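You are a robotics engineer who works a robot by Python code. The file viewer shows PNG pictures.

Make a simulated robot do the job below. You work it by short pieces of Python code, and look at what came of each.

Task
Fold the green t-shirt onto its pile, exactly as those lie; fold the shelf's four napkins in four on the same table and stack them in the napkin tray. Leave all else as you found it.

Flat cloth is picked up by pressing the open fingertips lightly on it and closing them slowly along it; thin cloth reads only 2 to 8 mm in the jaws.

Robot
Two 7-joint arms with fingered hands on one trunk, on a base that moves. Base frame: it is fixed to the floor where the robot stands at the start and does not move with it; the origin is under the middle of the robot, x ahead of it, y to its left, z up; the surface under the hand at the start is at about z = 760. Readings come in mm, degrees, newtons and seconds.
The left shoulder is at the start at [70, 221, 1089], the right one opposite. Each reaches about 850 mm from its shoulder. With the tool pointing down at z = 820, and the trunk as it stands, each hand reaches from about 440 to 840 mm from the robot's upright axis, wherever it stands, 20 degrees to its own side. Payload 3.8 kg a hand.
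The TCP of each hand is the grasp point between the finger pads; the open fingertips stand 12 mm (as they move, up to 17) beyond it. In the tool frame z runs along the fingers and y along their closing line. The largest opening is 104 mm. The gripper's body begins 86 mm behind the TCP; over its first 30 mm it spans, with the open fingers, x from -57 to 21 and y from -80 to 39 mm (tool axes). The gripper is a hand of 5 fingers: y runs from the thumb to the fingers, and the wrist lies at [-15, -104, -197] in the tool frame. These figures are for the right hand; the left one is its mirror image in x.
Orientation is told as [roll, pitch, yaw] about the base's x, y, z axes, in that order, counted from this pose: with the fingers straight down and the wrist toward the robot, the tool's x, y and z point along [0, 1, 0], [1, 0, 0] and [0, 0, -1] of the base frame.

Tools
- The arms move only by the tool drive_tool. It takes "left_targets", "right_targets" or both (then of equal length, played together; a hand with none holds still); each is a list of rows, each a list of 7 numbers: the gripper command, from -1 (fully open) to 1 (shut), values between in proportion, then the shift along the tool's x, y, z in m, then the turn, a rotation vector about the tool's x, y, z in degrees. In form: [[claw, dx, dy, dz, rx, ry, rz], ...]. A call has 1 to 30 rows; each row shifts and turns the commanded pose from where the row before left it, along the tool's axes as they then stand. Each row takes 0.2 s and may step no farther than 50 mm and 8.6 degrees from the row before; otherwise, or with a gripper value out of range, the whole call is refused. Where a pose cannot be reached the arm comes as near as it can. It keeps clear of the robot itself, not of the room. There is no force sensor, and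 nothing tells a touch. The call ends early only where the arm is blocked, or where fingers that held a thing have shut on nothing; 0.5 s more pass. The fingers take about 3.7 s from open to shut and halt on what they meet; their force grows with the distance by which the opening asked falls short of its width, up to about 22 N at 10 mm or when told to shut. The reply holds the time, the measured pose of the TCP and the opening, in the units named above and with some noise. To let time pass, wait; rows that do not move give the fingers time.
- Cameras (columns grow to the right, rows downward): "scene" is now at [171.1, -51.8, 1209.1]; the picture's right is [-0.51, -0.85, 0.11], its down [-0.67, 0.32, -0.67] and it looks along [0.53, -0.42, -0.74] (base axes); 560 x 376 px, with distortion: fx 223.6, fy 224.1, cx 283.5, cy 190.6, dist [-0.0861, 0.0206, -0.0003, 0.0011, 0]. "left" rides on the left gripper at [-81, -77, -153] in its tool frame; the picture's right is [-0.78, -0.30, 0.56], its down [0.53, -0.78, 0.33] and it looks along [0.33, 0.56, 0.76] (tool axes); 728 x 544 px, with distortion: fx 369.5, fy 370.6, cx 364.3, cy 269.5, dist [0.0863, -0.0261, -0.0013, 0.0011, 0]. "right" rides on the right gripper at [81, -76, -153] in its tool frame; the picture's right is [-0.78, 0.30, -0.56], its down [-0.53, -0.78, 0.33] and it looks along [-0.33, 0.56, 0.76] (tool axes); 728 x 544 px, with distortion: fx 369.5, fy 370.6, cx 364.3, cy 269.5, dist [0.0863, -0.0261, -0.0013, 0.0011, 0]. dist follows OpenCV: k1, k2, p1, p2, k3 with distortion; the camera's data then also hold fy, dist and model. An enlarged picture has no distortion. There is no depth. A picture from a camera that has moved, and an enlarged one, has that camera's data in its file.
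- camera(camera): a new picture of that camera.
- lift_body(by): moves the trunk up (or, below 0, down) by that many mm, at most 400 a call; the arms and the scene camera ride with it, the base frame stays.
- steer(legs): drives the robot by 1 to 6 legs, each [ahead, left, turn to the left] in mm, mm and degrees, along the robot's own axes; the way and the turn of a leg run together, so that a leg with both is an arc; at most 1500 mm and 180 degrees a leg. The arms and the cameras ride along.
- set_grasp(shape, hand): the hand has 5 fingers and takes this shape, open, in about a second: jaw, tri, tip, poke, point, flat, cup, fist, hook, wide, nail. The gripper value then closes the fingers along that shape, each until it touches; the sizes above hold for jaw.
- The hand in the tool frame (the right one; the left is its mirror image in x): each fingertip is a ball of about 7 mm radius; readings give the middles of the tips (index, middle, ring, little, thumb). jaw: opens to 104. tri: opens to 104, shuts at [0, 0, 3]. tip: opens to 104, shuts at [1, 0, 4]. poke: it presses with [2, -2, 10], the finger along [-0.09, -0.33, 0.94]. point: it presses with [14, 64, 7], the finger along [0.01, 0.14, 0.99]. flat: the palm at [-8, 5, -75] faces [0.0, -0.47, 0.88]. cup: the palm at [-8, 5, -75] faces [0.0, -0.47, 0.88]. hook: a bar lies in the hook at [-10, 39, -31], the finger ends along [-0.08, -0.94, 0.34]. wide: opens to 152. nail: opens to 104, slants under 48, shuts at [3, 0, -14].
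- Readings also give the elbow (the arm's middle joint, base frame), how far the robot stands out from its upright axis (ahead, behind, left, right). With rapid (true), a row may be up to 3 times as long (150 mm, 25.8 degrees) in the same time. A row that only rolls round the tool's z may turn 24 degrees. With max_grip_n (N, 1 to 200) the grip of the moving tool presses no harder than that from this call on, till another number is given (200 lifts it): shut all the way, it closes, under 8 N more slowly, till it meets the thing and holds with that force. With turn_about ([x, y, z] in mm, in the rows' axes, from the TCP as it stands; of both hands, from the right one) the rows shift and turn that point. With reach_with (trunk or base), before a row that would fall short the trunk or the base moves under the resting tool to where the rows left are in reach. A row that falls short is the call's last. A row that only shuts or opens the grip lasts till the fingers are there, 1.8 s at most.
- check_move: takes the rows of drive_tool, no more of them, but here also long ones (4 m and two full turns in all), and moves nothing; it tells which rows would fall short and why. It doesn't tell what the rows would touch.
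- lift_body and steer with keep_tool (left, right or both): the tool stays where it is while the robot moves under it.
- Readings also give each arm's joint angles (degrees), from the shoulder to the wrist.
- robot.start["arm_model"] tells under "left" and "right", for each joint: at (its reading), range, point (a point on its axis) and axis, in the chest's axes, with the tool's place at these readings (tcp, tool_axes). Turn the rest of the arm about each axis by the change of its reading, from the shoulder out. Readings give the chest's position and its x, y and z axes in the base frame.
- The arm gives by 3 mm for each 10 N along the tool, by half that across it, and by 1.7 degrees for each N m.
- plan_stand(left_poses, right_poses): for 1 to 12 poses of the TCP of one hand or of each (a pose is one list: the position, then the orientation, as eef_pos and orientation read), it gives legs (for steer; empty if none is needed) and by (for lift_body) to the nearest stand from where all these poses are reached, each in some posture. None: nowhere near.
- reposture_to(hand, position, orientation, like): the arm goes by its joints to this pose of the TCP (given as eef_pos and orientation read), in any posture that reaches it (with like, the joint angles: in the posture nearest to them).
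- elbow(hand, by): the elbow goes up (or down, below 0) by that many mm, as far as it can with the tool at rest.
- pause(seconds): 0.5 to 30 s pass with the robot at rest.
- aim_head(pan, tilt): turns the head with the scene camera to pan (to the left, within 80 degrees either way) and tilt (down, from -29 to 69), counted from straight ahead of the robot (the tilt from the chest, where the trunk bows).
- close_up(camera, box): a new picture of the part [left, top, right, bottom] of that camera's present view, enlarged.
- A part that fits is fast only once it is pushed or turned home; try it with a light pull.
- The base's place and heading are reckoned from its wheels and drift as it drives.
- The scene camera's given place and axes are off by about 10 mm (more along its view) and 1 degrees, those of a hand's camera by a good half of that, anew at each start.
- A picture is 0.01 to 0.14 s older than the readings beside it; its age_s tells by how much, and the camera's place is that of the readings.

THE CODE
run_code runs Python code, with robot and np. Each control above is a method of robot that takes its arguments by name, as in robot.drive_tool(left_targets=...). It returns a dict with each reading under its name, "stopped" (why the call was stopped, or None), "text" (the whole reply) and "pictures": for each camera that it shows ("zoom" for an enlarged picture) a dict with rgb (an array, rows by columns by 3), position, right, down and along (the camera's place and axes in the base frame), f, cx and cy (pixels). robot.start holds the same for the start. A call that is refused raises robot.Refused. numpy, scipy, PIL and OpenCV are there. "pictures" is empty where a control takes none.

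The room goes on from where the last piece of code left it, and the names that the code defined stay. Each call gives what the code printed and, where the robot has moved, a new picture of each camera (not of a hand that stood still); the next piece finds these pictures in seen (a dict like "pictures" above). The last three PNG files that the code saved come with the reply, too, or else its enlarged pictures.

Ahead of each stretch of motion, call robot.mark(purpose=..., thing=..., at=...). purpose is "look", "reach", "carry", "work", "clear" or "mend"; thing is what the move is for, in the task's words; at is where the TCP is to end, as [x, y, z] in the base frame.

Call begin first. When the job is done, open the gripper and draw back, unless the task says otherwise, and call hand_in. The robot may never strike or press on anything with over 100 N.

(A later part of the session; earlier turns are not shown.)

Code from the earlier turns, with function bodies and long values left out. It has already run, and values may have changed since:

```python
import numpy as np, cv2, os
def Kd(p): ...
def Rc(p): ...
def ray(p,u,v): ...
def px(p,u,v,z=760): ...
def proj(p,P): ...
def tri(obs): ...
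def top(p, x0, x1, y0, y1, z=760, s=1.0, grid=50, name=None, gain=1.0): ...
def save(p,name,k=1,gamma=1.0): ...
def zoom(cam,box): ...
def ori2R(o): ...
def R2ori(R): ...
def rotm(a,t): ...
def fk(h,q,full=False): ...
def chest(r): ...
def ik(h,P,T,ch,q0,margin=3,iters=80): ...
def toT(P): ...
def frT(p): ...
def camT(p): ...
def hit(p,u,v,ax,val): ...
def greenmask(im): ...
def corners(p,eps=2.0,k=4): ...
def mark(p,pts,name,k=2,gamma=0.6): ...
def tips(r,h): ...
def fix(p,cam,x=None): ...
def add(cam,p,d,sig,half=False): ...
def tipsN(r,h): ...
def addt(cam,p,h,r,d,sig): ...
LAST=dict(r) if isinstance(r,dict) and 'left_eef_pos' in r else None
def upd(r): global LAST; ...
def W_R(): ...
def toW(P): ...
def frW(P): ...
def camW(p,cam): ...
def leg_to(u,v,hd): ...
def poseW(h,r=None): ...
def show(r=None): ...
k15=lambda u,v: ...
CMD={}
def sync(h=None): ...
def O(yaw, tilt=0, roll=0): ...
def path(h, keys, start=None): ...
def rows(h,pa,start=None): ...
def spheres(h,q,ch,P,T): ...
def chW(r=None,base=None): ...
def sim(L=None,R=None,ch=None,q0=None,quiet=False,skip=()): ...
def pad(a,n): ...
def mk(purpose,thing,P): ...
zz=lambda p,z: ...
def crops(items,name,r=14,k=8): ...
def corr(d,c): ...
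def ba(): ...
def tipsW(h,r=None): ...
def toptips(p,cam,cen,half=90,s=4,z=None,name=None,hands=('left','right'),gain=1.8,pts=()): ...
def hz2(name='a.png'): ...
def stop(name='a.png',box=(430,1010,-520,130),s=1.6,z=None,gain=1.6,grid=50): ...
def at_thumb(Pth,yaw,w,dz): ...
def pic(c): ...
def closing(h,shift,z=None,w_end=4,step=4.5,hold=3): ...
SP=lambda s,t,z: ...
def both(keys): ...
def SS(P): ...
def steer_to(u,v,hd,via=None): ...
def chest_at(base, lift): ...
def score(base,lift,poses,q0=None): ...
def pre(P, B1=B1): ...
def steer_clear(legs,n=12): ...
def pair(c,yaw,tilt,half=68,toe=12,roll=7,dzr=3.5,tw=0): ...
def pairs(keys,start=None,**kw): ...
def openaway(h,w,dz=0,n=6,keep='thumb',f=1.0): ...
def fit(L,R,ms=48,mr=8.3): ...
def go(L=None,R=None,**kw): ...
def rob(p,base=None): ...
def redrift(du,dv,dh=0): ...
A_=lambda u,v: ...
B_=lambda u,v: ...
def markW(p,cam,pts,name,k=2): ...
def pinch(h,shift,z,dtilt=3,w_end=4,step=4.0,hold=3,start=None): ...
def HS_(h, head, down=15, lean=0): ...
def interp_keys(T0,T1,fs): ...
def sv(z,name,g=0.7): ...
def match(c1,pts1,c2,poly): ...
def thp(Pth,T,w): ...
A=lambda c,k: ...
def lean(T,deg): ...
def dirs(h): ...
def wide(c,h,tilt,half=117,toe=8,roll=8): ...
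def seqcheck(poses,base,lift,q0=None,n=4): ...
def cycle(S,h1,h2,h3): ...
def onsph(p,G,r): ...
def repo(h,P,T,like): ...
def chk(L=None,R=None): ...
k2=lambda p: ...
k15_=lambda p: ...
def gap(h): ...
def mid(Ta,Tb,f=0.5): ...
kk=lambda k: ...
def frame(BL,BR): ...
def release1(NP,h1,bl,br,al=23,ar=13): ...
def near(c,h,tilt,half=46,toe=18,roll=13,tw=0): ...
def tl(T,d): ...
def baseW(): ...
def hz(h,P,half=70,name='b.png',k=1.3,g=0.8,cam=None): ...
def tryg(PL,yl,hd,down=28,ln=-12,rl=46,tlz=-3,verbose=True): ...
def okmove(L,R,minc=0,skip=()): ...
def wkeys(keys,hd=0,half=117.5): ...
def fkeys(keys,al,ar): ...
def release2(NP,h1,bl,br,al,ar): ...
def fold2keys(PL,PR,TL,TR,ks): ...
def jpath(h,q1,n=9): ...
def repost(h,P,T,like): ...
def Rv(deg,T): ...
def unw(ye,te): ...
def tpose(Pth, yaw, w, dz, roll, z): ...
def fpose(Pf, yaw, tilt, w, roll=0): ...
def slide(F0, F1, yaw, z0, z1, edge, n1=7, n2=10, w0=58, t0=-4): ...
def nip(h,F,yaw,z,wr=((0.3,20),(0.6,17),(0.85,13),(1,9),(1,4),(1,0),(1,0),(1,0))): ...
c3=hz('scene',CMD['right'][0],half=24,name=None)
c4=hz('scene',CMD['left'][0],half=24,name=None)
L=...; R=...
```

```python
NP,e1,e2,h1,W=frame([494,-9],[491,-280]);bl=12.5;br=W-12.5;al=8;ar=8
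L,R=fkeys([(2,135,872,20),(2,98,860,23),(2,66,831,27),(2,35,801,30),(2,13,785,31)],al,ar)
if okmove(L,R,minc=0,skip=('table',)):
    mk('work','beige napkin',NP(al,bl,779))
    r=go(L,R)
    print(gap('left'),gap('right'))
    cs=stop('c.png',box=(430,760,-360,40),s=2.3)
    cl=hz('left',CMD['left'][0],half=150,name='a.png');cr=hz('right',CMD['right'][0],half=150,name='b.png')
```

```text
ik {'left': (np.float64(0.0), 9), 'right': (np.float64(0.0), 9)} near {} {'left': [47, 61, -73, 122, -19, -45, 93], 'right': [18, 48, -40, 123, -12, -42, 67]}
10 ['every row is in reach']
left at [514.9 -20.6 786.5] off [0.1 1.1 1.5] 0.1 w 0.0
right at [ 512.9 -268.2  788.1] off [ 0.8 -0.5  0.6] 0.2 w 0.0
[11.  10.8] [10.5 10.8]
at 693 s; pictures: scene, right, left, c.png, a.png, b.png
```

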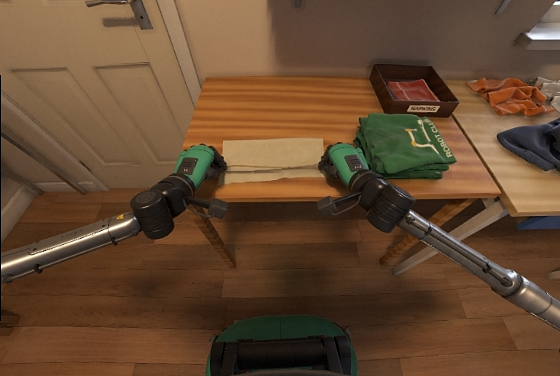

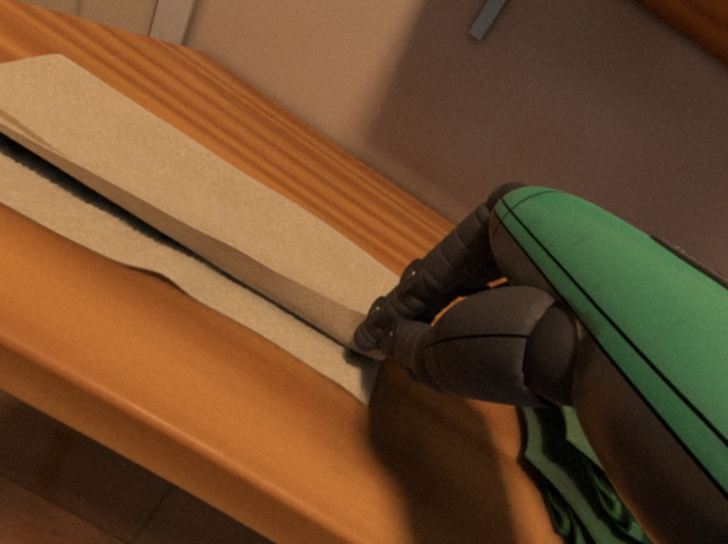

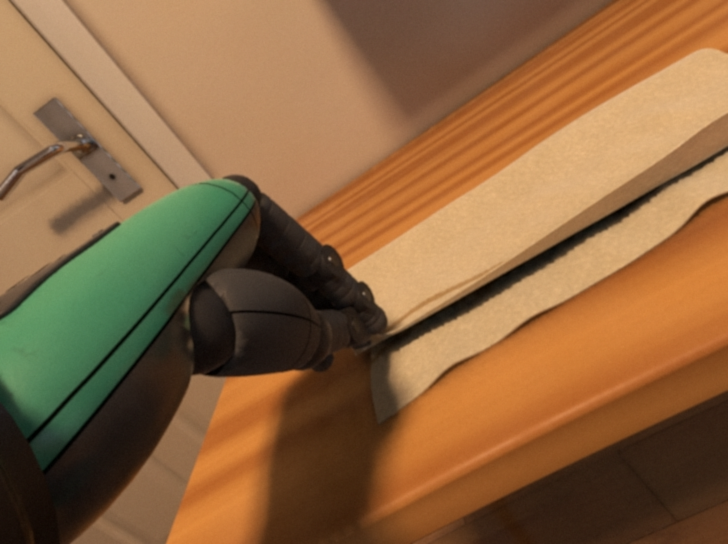

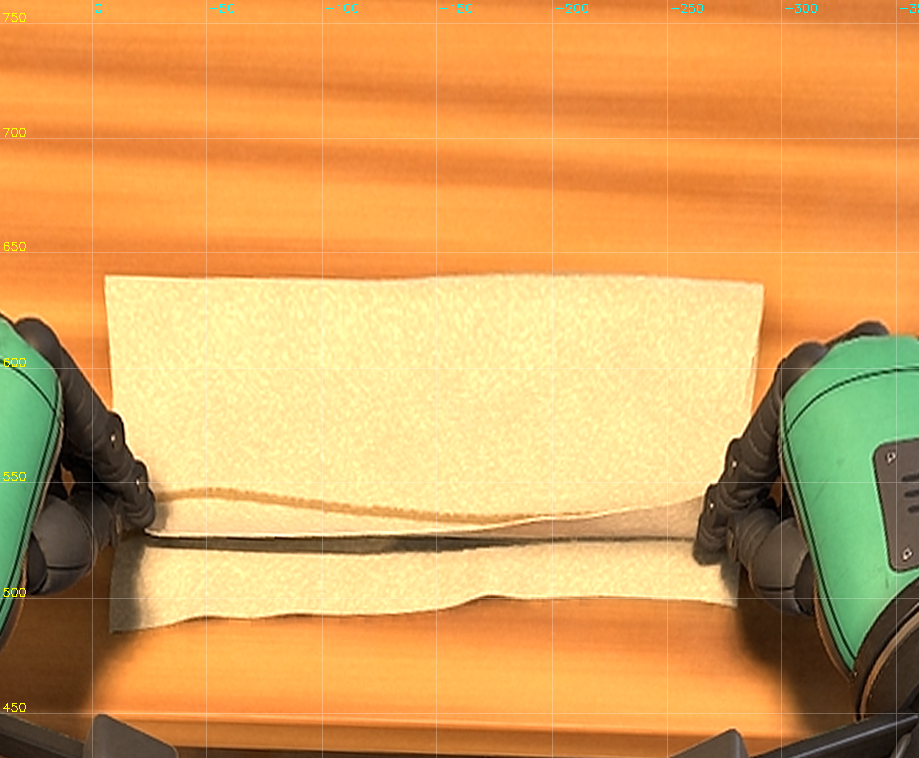

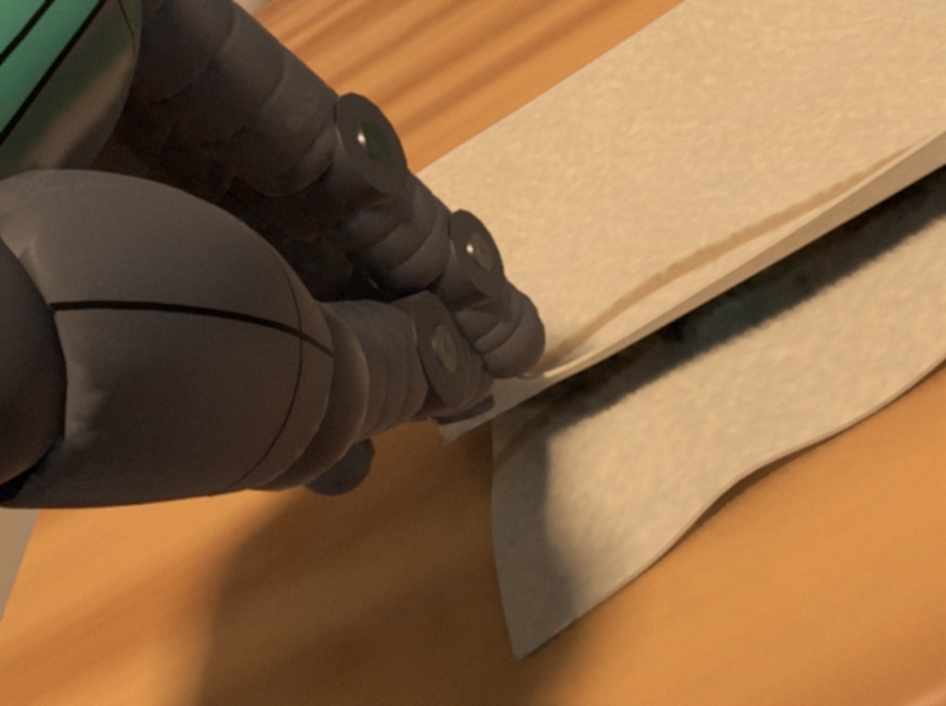

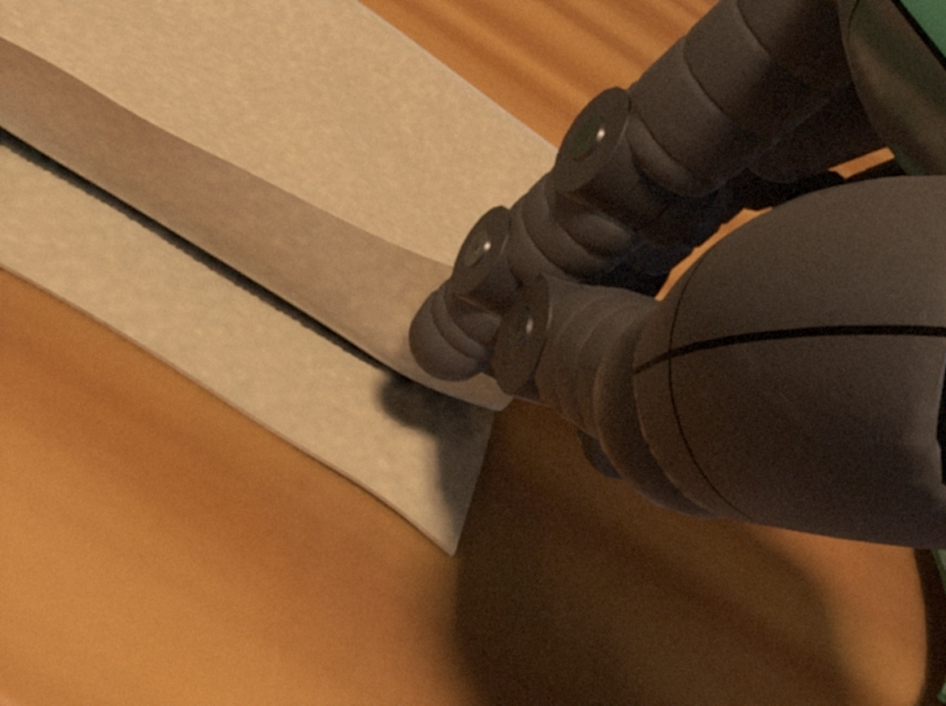

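```python
NP,e1,e2,h1,W=frame([486,-8],[497,-281]);bl=13.5;br=W-12.5;al=4;ar=4
L,R=fkeys([(3,0,777,33)],al,ar)
print(L[-1][0],R[-1][0])
r=go(L,R)
print(tipsW('left').round(),tipsW('right').round())
cs=stop('c.png',box=(430,760,-360,40),s=2.3)
cl=hz('left',CMD['left'][0],half=150,name='a.png');cr=hz('right',CMD['right'][0],half=150,name='b.png')
```

```text
[490.54027191 -21.32801302 777.        ] [ 500.49350225 -268.34909323  779.5       ]
left at [490.4 -20.2 779.3] off [-0.2  1.1  2.3] 0.3 w 0.0
right at [ 501.1 -268.9  780.4] off [ 0.6 -0.6  0.9] 0.3 w 0.0
[[493. -27. 778.]
 [500.  -8. 775.]
 [492.   7. 776.]
 [493.  24. 785.]
 [492. -16. 778.]] [[ 502. -263.  779.]
 [ 515. -277.  780.]
 [ 507. -295.  778.]
 [ 508. -312.  787.]
 [ 507. -272.  783.]]
at 694 s; pictures: scene, right, left, c.png, a.png, b.png
```

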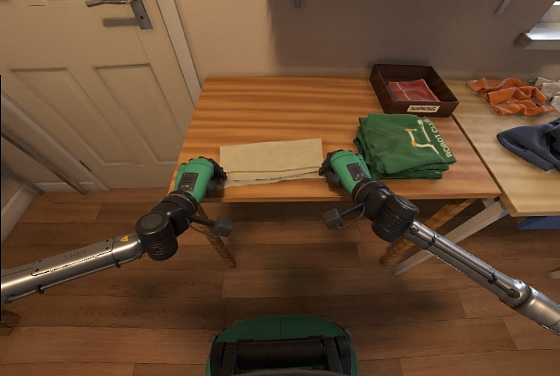

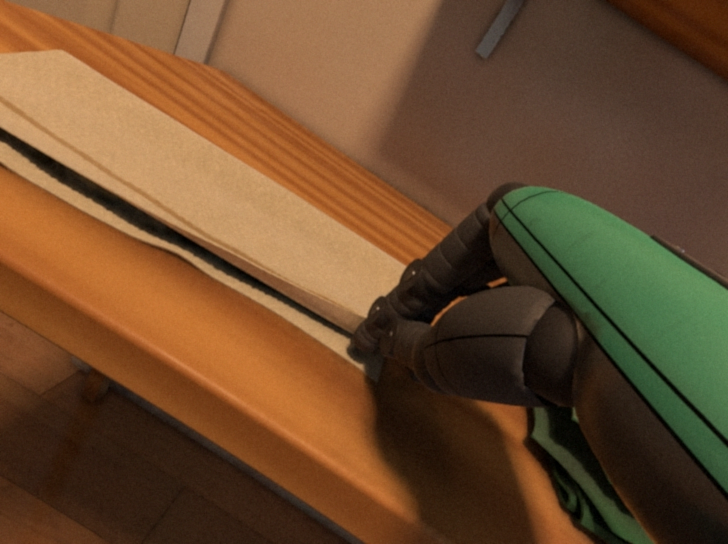

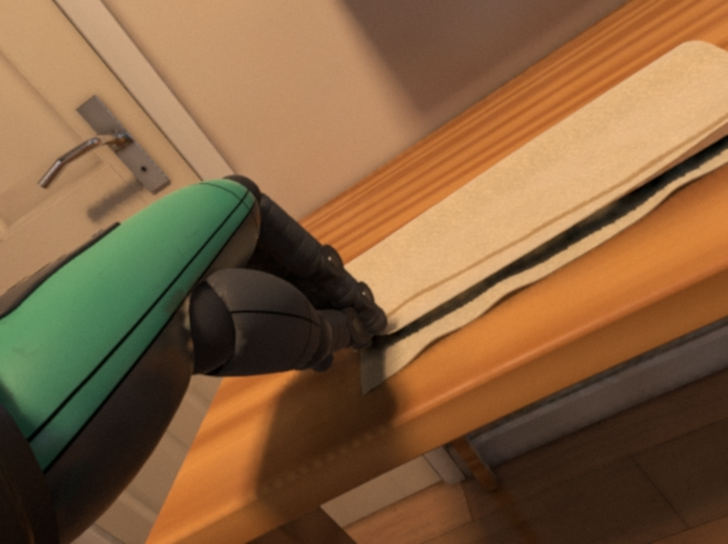

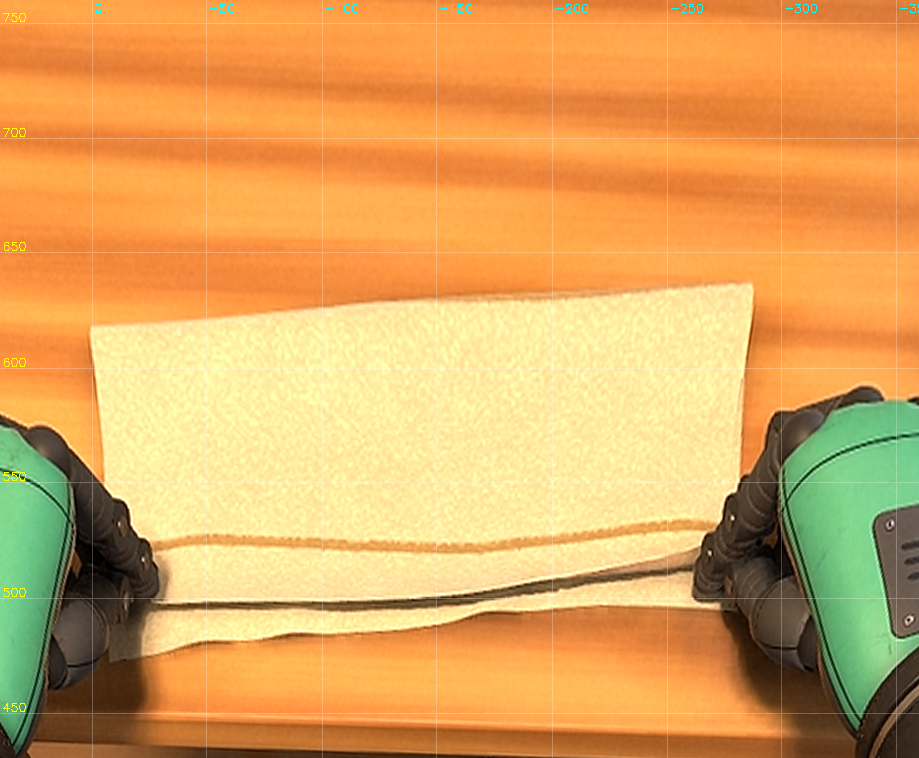

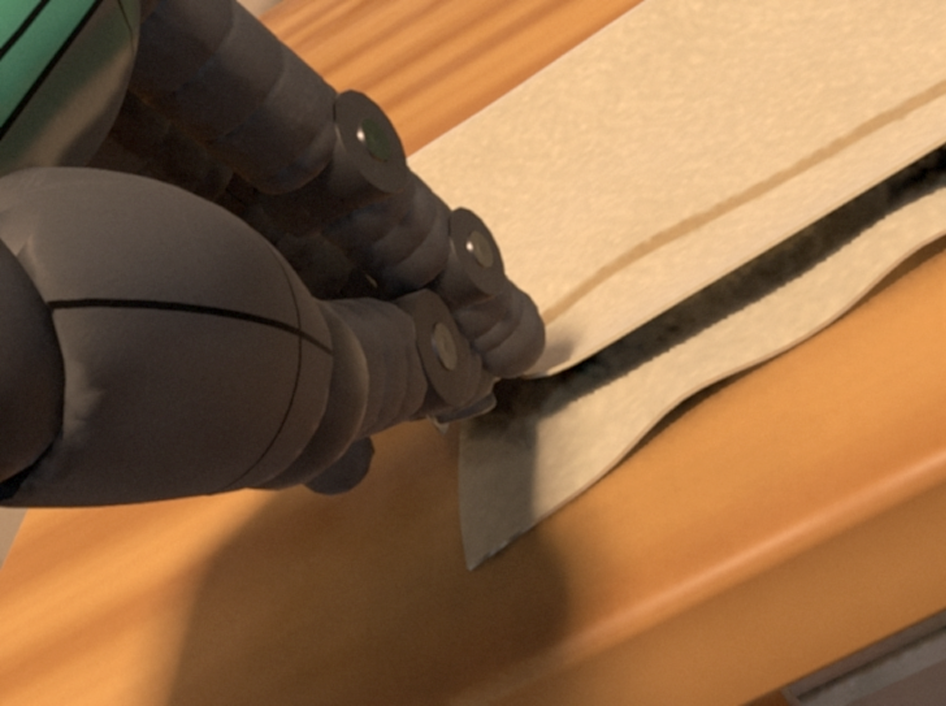

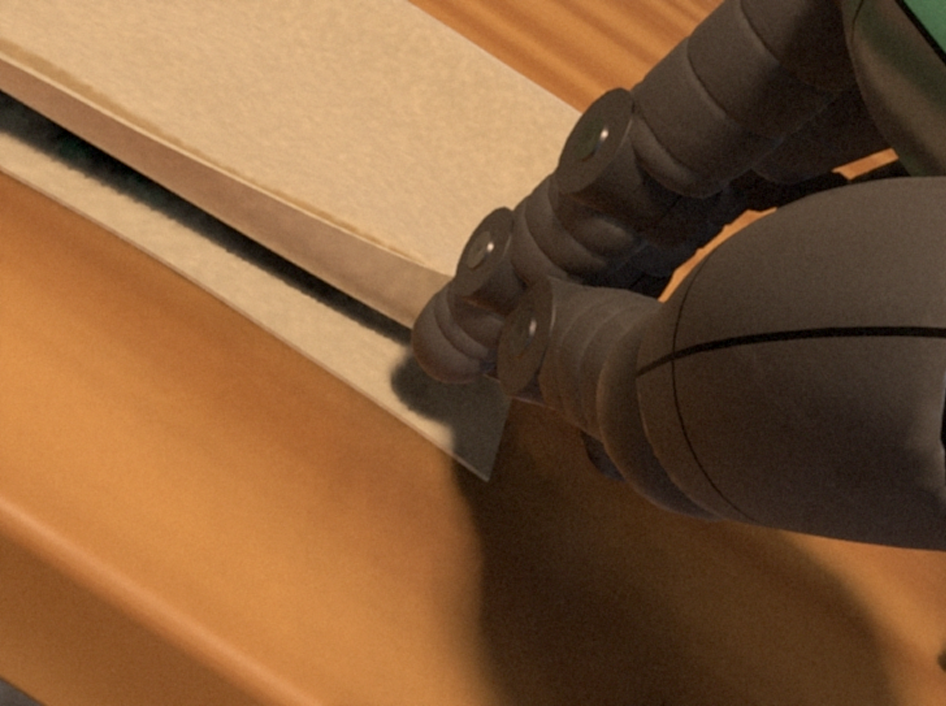

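```python
L,R=release2(NP,h1,bl,br,al,ar)
if okmove(L,R,minc=0,skip=('table',)):
    mk('clear','beige napkin',L[-1][0])
    r=go(L,R)
    print(LAST['left_joint angles'],LAST['right_joint angles'])
    cs=stop('c.png',box=(430,760,-360,40),s=2.3)
    cz=hz('scene',[550,-145,765],half=66,name='a.png',k=2,g=0.8)
```

```text
ik {'left': (np.float64(0.1), 8), 'right': (np.float64(0.1), 11)} near {} {'left': [72, 60, -72, 119, 66, -49, 13], 'right': [59, 44, -48, 102, 72, -63, -9]}
12 ['every row is in reach']
left at [483.  -45.1 845.8] off [0.4 1.5 0.8] 0.1 w 35.2
right at [ 540.4 -245.4  857.8] off [-0.2 -0.7 -0.2] 0.3 w 33.8
[71.0, 60.1, -70.5, 119.5, 66.2, -49.8, 12.2] [57.4, 43.8, -46.2, 102.6, 71.2, -64.0, -9.7]
at 697 s; pictures: scene, right, left, c.png, a.png
```

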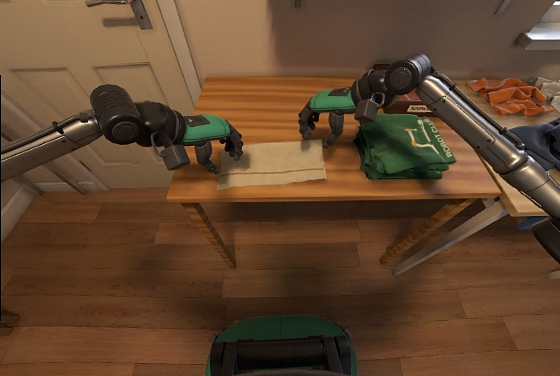

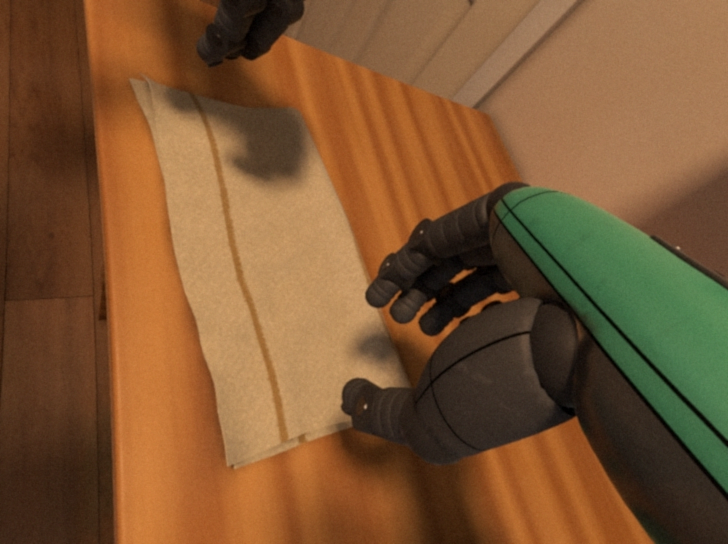

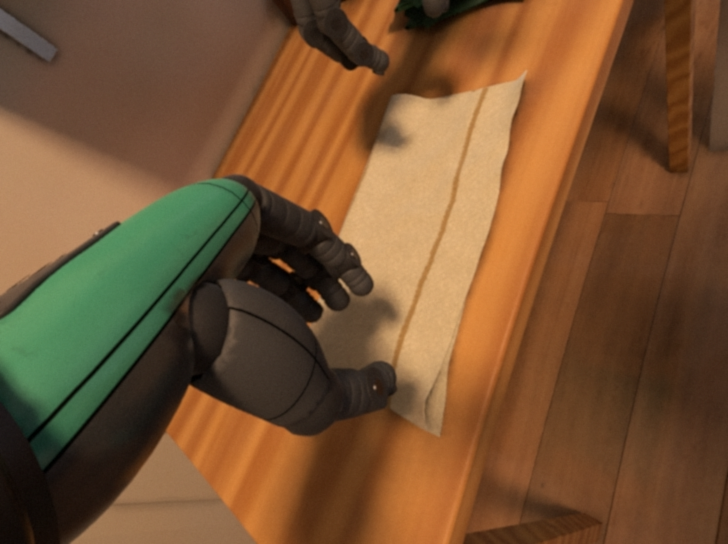

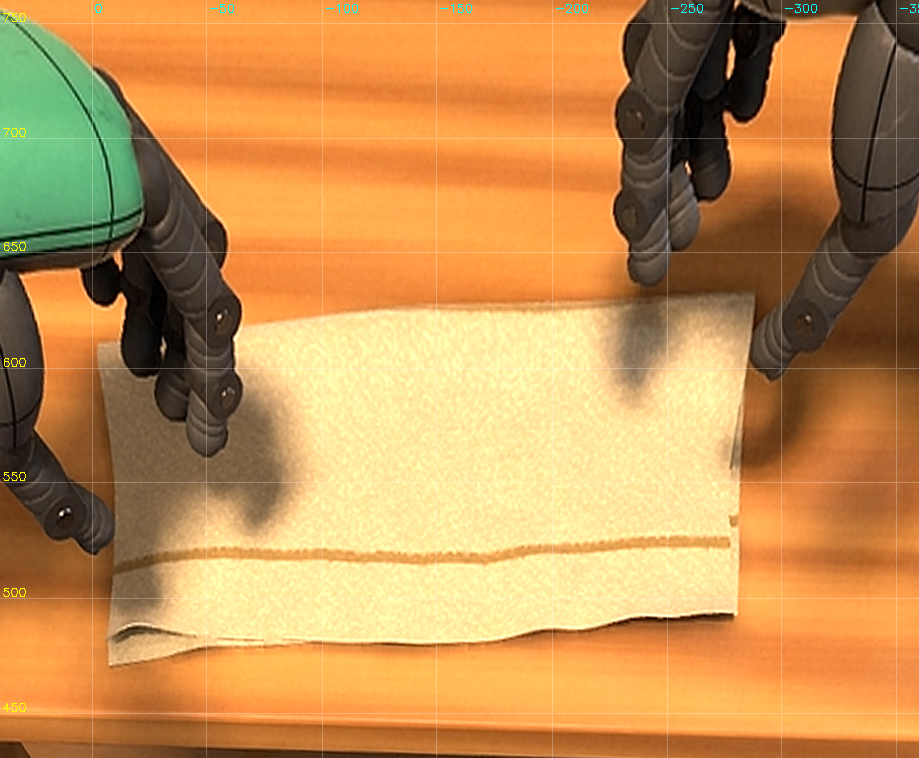

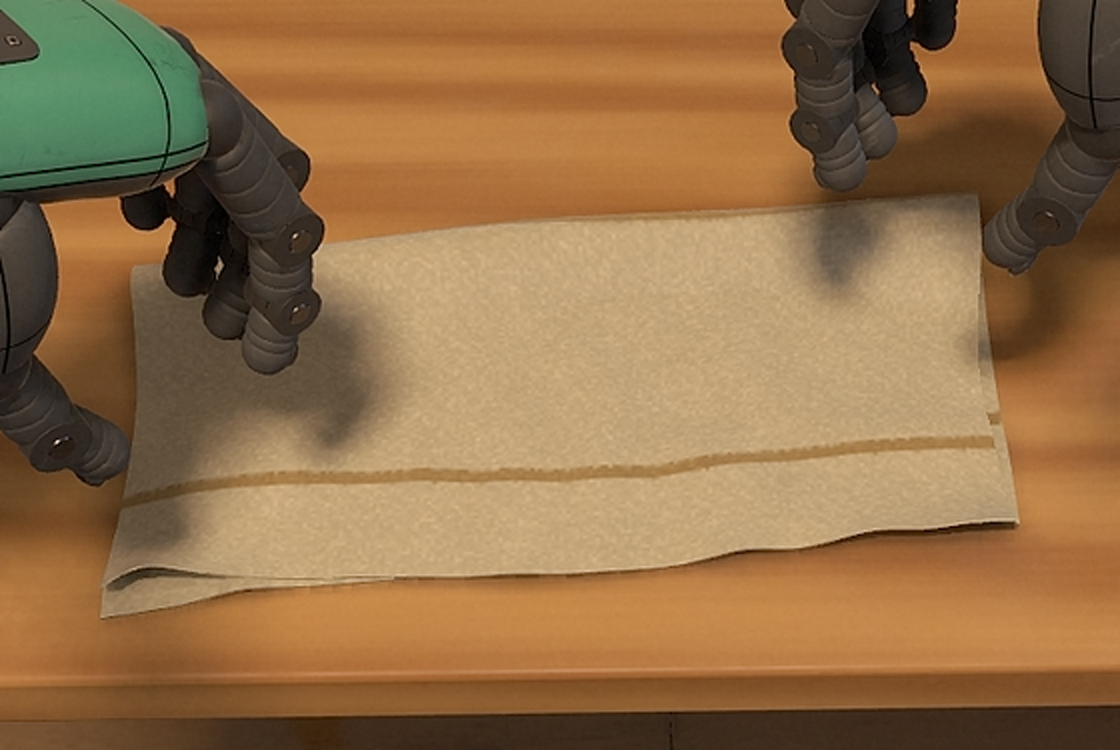

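```python
hs=1.5;f1,f2=dirs(hs)
PL=np.array([507.,-144,0]);PR=np.array([597.5,-144.5,0])
def lev(yaw,w,dz,roll): return O(yaw,np.degrees(np.arcsin(min(dz/(w+15),0.075))),roll)
TL=lev(hs-90,52,1.0,2.5);TR=lev(hs+90,52,1.2,1)
L=path('left',[(4,[498,-108,832],mid(CMD['left'][1],TL,0.65),50),(3,zz(PL,796),TL,52),(2,zz(PL,779),TL,52)])
R=path('right',[(4,[592,-185,845],mid(CMD['right'][1],TR,0.65),50),(3,zz(PR,799),TR,52),(2,zz(PR,782),TR,52)])
TL1=lev(hs-90,0,1.0,2.5);TR1=lev(hs+90,0,1.2,1)
kl,kr=fold2keys(PL,PR,TL1,TR1,[(3,0,0,818,0),(4,0,-45,912,0),(2,0,0,886,4),(2,0,55,871,8),(2,0,102,843,13),(2,0,140,807,18),(2,0,167,779.5,20)])
L2=path('left',kl,start=[zz(PL,770),TL1,0]);R2=path('right',kr,start=[zz(PR,772),TR1,0])
La=L+[[zz(PL,770),TL1,0]]+L2;Ra=R+[[zz(PR,772),TR1,0]]+R2
sim(La,Ra,skip=('table',))
t=robot.check_move(left_targets=rows('left',La)[:30],right_targets=rows('right',Ra)[:30])['text'];print(len(La),t[:700])
```

```text
ik {'left': (np.float64(0.3), 11), 'right': (np.float64(30.1), 26)} near {'arms': (7, 4, 'hand3', 'hand2')} {'left': [53, 55, -55, 83, 127, -62, -87], 'right': [89, -20, -90, 21, 100, -63, -55]}
27 right hand would fall short: row 24, 25, 26, 27 (row 24: joint 2 at its end (1 is at the shoulder); short by 13.0 mm and 1.0 degrees; the last pose is in reach with the trunk moved by -100.0 mm; with reach_with the robot looks for a place from which the rows are in reach)
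left fingertips at the last pose, as now bent (base frame): [[476.0, -164.0, 787.0], [493.0, -169.0, 788.0], [508.0, -172.0, 792.0], [524.0, -173.0, 805.0], [495.0, -121.0, 768.0]]
right fingertips at the last pose, as now bent (base frame): [[575.0, -148.0, 772.0], [591.0, -153.0, 772.0], [608.0, -157.0, 775.0], [624.0, -156.0, 786.0], [567.0, -197.0, 787.0]]
at 697 s; pictures: scene
```

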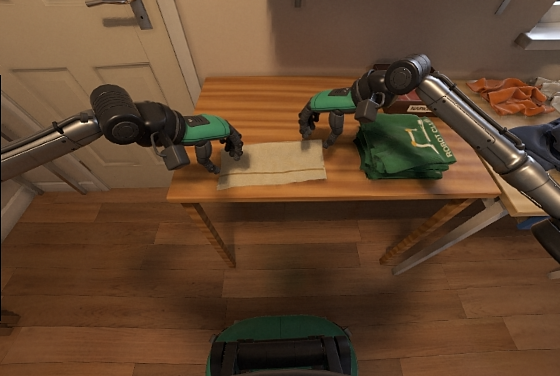

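```python
mk('reach','beige napkin',zz(PL,779))
r=upd(robot.steer(legs=[leg_to(66,-118,0)],keep_tool='left'));sync()
print(baseW().round(1),[(h,poseW(h)[0].round(1),LAST[h+'_joint angles']) for h in CMD])
cs=stop('a.png',box=(430,760,-360,40),s=2.3)
```

```text
[  68.  -116.1    0. ] [('left', array([482.3, -46.2, 845.8]), [68.5, 63.5, -72.5, 134.7, 54.1, -52.8, 27.4]), ('right', array([ 616. , -218.4,  858.2]), [57.5, 43.8, -46.2, 102.7, 71.3, -64.1, -9.7])]
at 699 s; pictures: scene, right, a.png
```

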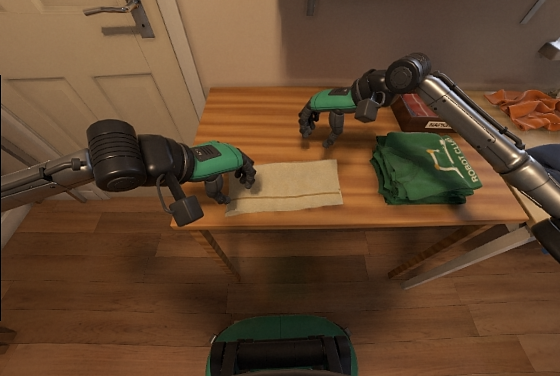

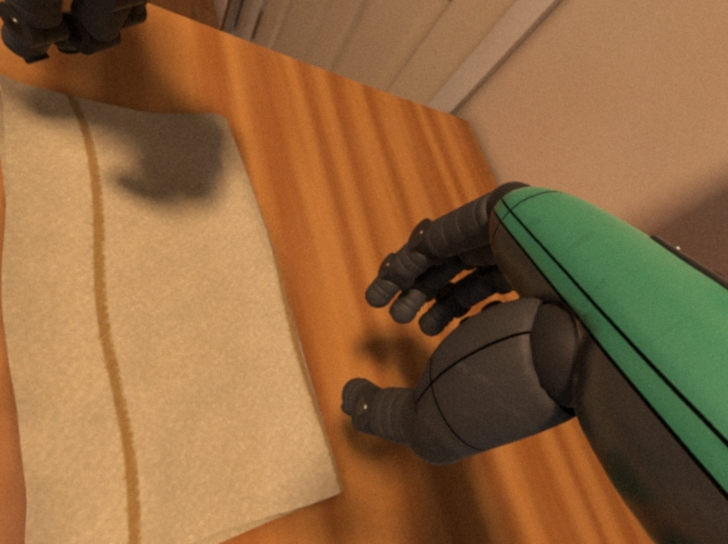

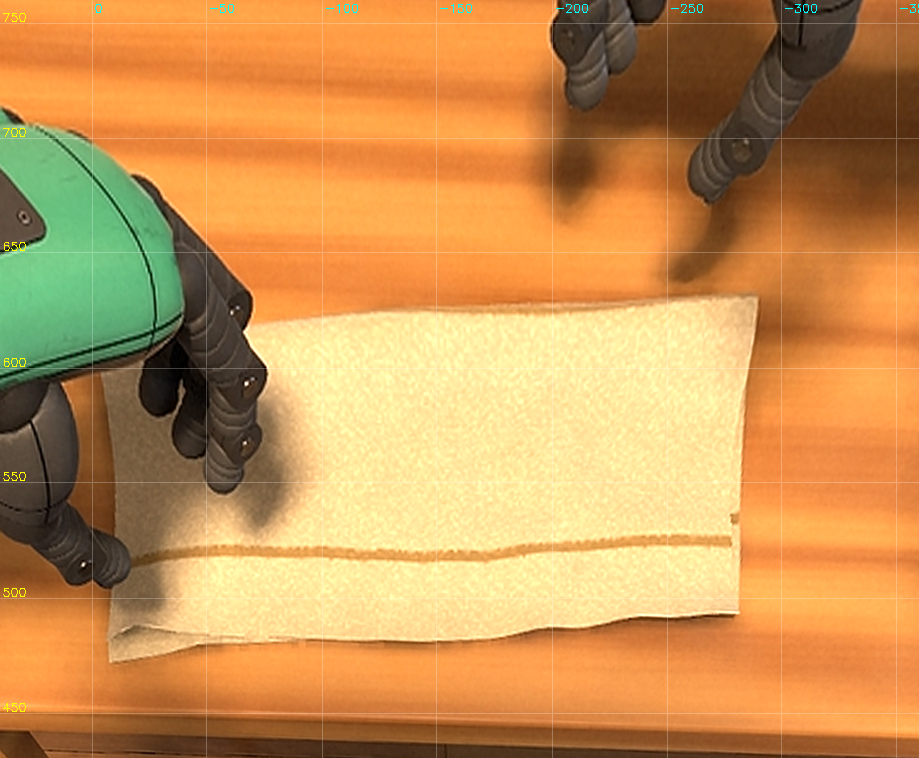

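```python
PL=np.array([508.5,-144,0]);PR=np.array([598.5,-145.5,0])
L=path('left',[(4,[499,-108,832],mid(CMD['left'][1],TL,0.65),50),(3,zz(PL,794),TL,52),(2,zz(PL,777),TL,52),(2,zz(PL,766.6),TL,52)])
R=path('right',[(4,[608,-175,840],mid(CMD['right'][1],TR,0.7),50),(3,zz(PR,797),TR,52),(2,zz(PR,780),TR,52),(2,zz(PR,770.3),TR,52)])
kl,kr=fold2keys(PL,PR,TL1,TR1,[(3,0,-45,912,0),(2,0,55,871,8),(2,0,140,807,18),(1,0,167,779.5,20)])
La=L+path('left',kl,start=L[-1]);Ra=R+path('right',kr,start=R[-1]);La,Ra=fit(La,Ra)
t=robot.check_move(left_targets=rows('left',La)[:30],right_targets=rows('right',Ra)[:30])['text'];print(len(La),t[:200])
L+=[L[-1]];R+=[R[-1]]
for w in np.linspace(52,26,8)[1:]:
    L.append([np.array(zz(PL,766.6)),lev(hs-90,w,1.0,2.5),w]);R.append([np.array(zz(PR,770.3)),lev(hs+90,w,1.2,1),w])
if 'every row is in reach' in t and okmove(L,R,minc=0,skip=('table',)):
    mk('work','beige napkin',zz(PL,770))
    r=go(L,R,max_grip_n=20)
    print(np.array(LAST['left_fingertips']),'\n',np.array(LAST['right_fingertips']))
    cz=hz('scene',[530,-145,770],half=62,name='a.png',k=2,g=0.8)
    cl=hz('left',[495,-144,770],half=120,name='b.png');cr=hz('right',[600,-145,770],half=120,name='c.png')
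```

```text
24 every row is in reach
left fingertips at the last pose, as now bent (base frame): [[477.0, -166.0, 786.0], [494.0, -170.0, 787.0], [509.0, -174.0, 791.0], [525.0, -175.0, 804.0], [496.0, -122.0, 766.0
ik {'left': (np.float64(0.3), 16), 'right': (np.float64(0.3), 14)} near {'arms': (14, 5, 'hand3', 'hand6')} {'left': [71, 37, -81, 103, 81, -51, -30], 'right': [62, 26, -55, 78, 85, -73, -55]}
19 ['every row is in reach']
left at [ 508.2 -145.5  769.6] off [-0.3 -1.5  3. ] 0.3 w 24.8
right at [ 598.7 -145.1  773.3] off [0.2 0.4 3. ] 0.4 w 23.4
[[ -5.9  17.5   3. ]
 [ 11.1  19.3   4.2]
 [ 27.4  15.9   0.5]
 [ 42.4  17.8 -13.4]
 [ -0.1 -14.    2.1]] 
 [[  6.4  18.2   3.7]
 [-11.1  19.4   3.5]
 [-27.9  14.9   0.4]
 [-41.8  17.9 -12.1]
 [  0.7 -14.2   1.3]]
at 704 s; pictures: scene, right, left, a.png, b.png, c.png
```

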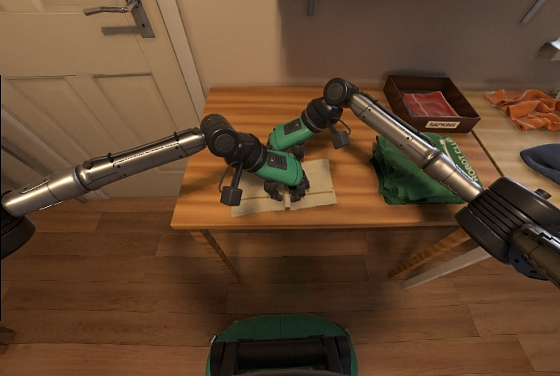

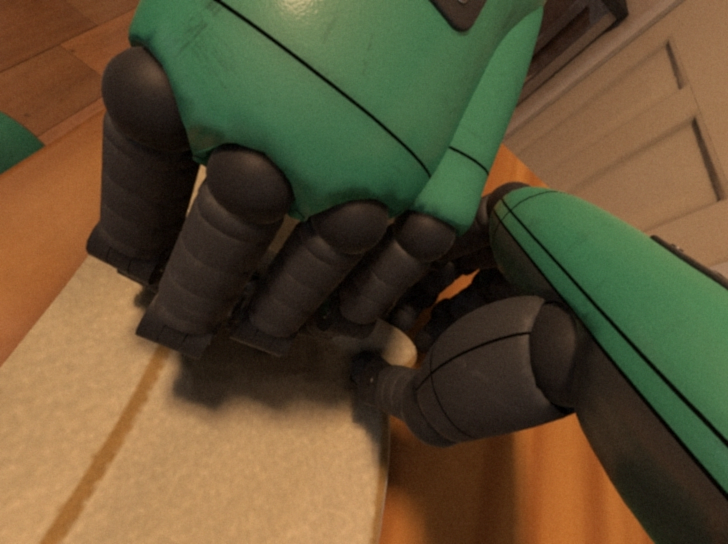

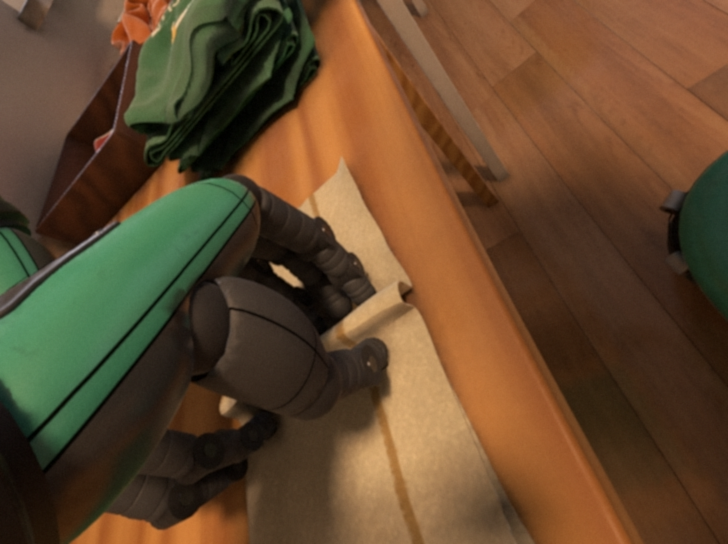

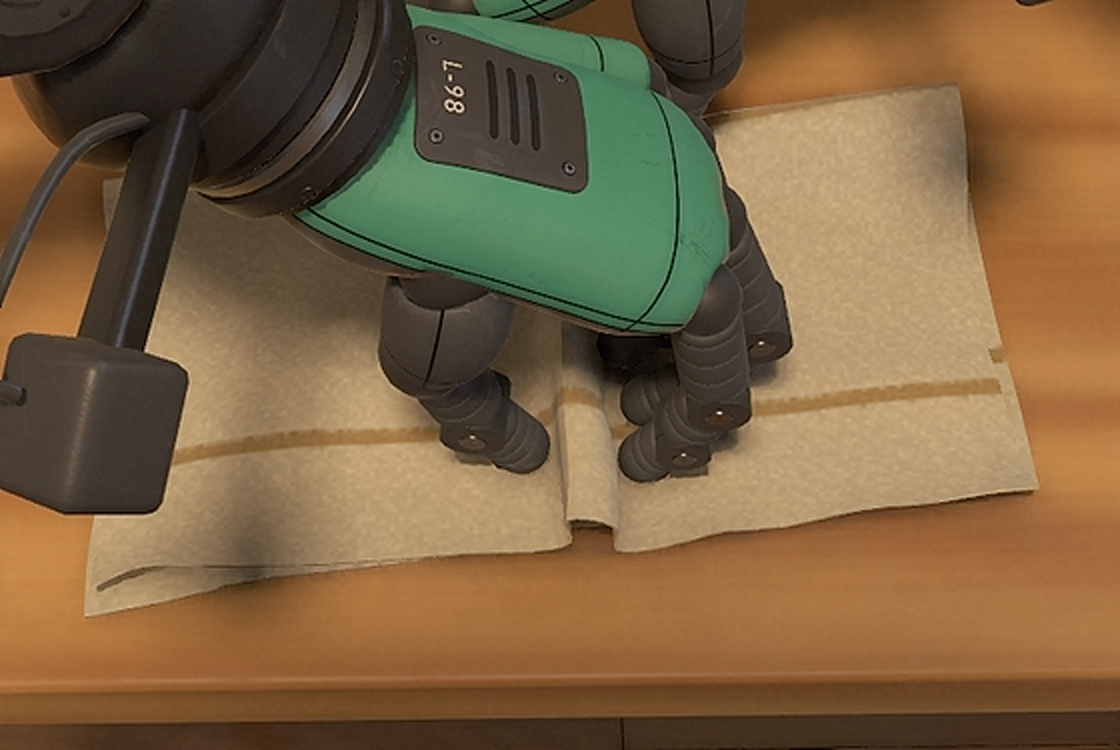

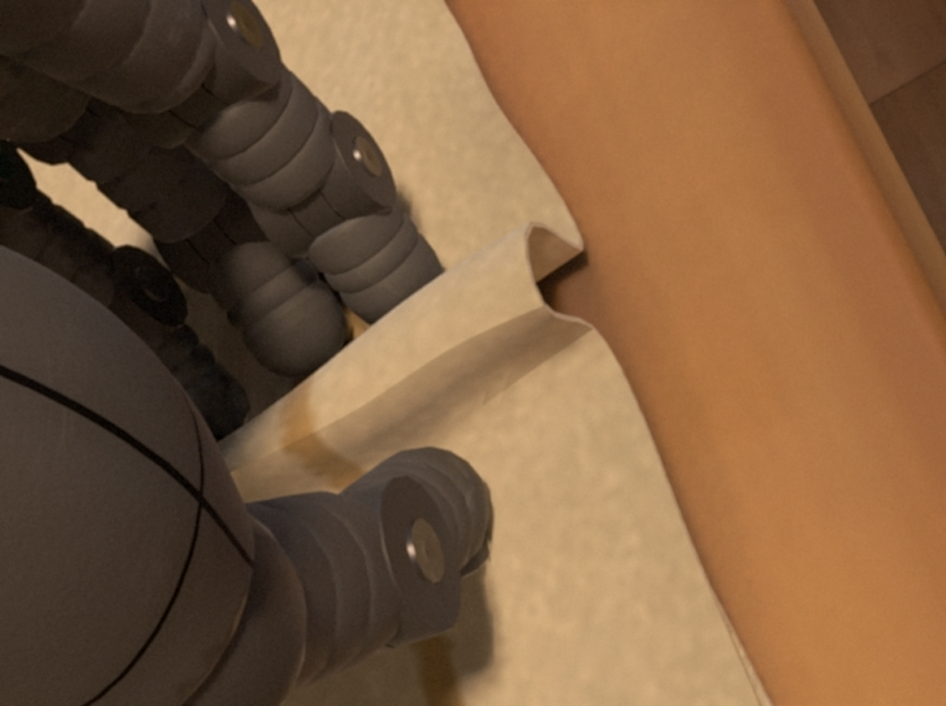

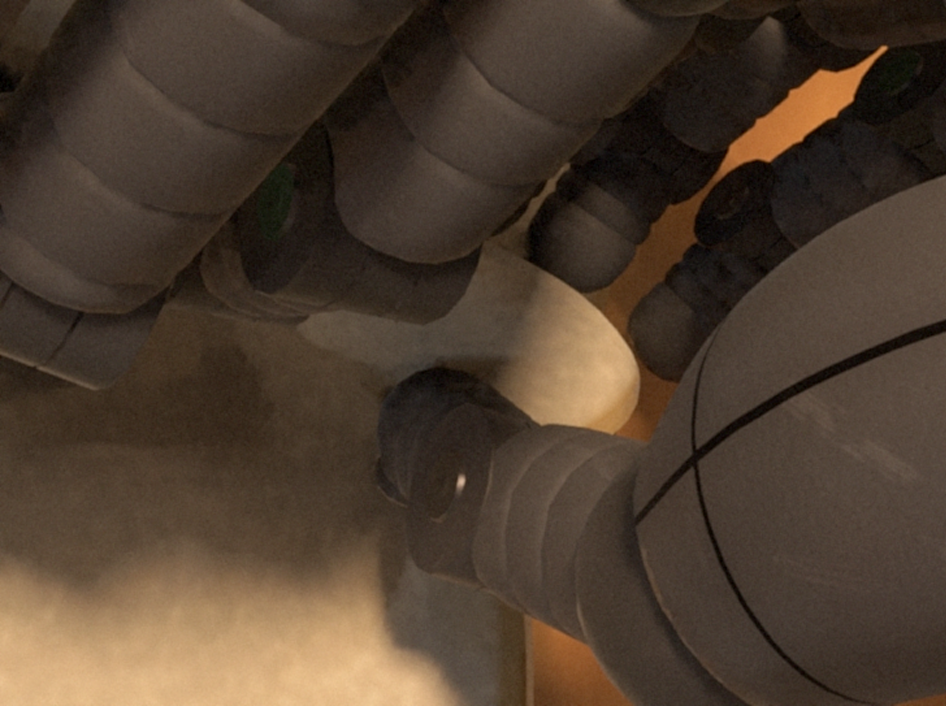

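```python
print(hit(cz,85/2,614/2,2,761),hit(cz,1038/2,489/2,2,762),hit(cz,570/2,546/2,2,761),hit(cz,617/2,550/2,2,761))
L=[];R=[]
for w,dz_ in ((22,0),(18,0),(14,0.2),(10,0.5),(6,0.9),(3,1.3),(0,1.6),(0,1.6),(0,1.6)):
    L.append([np.array(zz(PL,766.6+dz_)),lev(hs-90,max(w,4),1.0,2.5),w]);R.append([np.array(zz(PR,770.3+dz_)),lev(hs+90,max(w,4),1.2,1),w])
TL1=L[-1][1];TR1=R[-1][1]
L+=path('left',[(4,zz(PL,815),None,0)],start=L[-1]);R+=path('right',[(4,zz(PR,818),None,0)],start=R[-1])
r=go(L,R)
print(gap('left'),gap('right'))
cz=hz('scene',[530,-145,785],half=62,name='a.png',k=2,g=0.8)
cl=hz('left',[495,-144,800],half=150,name='b.png');cr=hz('right',[590,-145,800],half=170,name='c.png')
```

```text
[471. -22. 761.] [ 495. -267.  762.] [ 484. -144.  761.] [ 483. -156.  761.]
left at [ 508.5 -143.9  814.8] off [ 0.   0.1 -0.2] 0.1 w 5.6
right at [ 599.1 -145.5  817.6] off [ 0.6 -0.  -0.4] 0.3 w 7.6
[13.7 16.2] [15.  19.2]
at 708 s; pictures: scene, right, left, a.png, b.png, c.png
```

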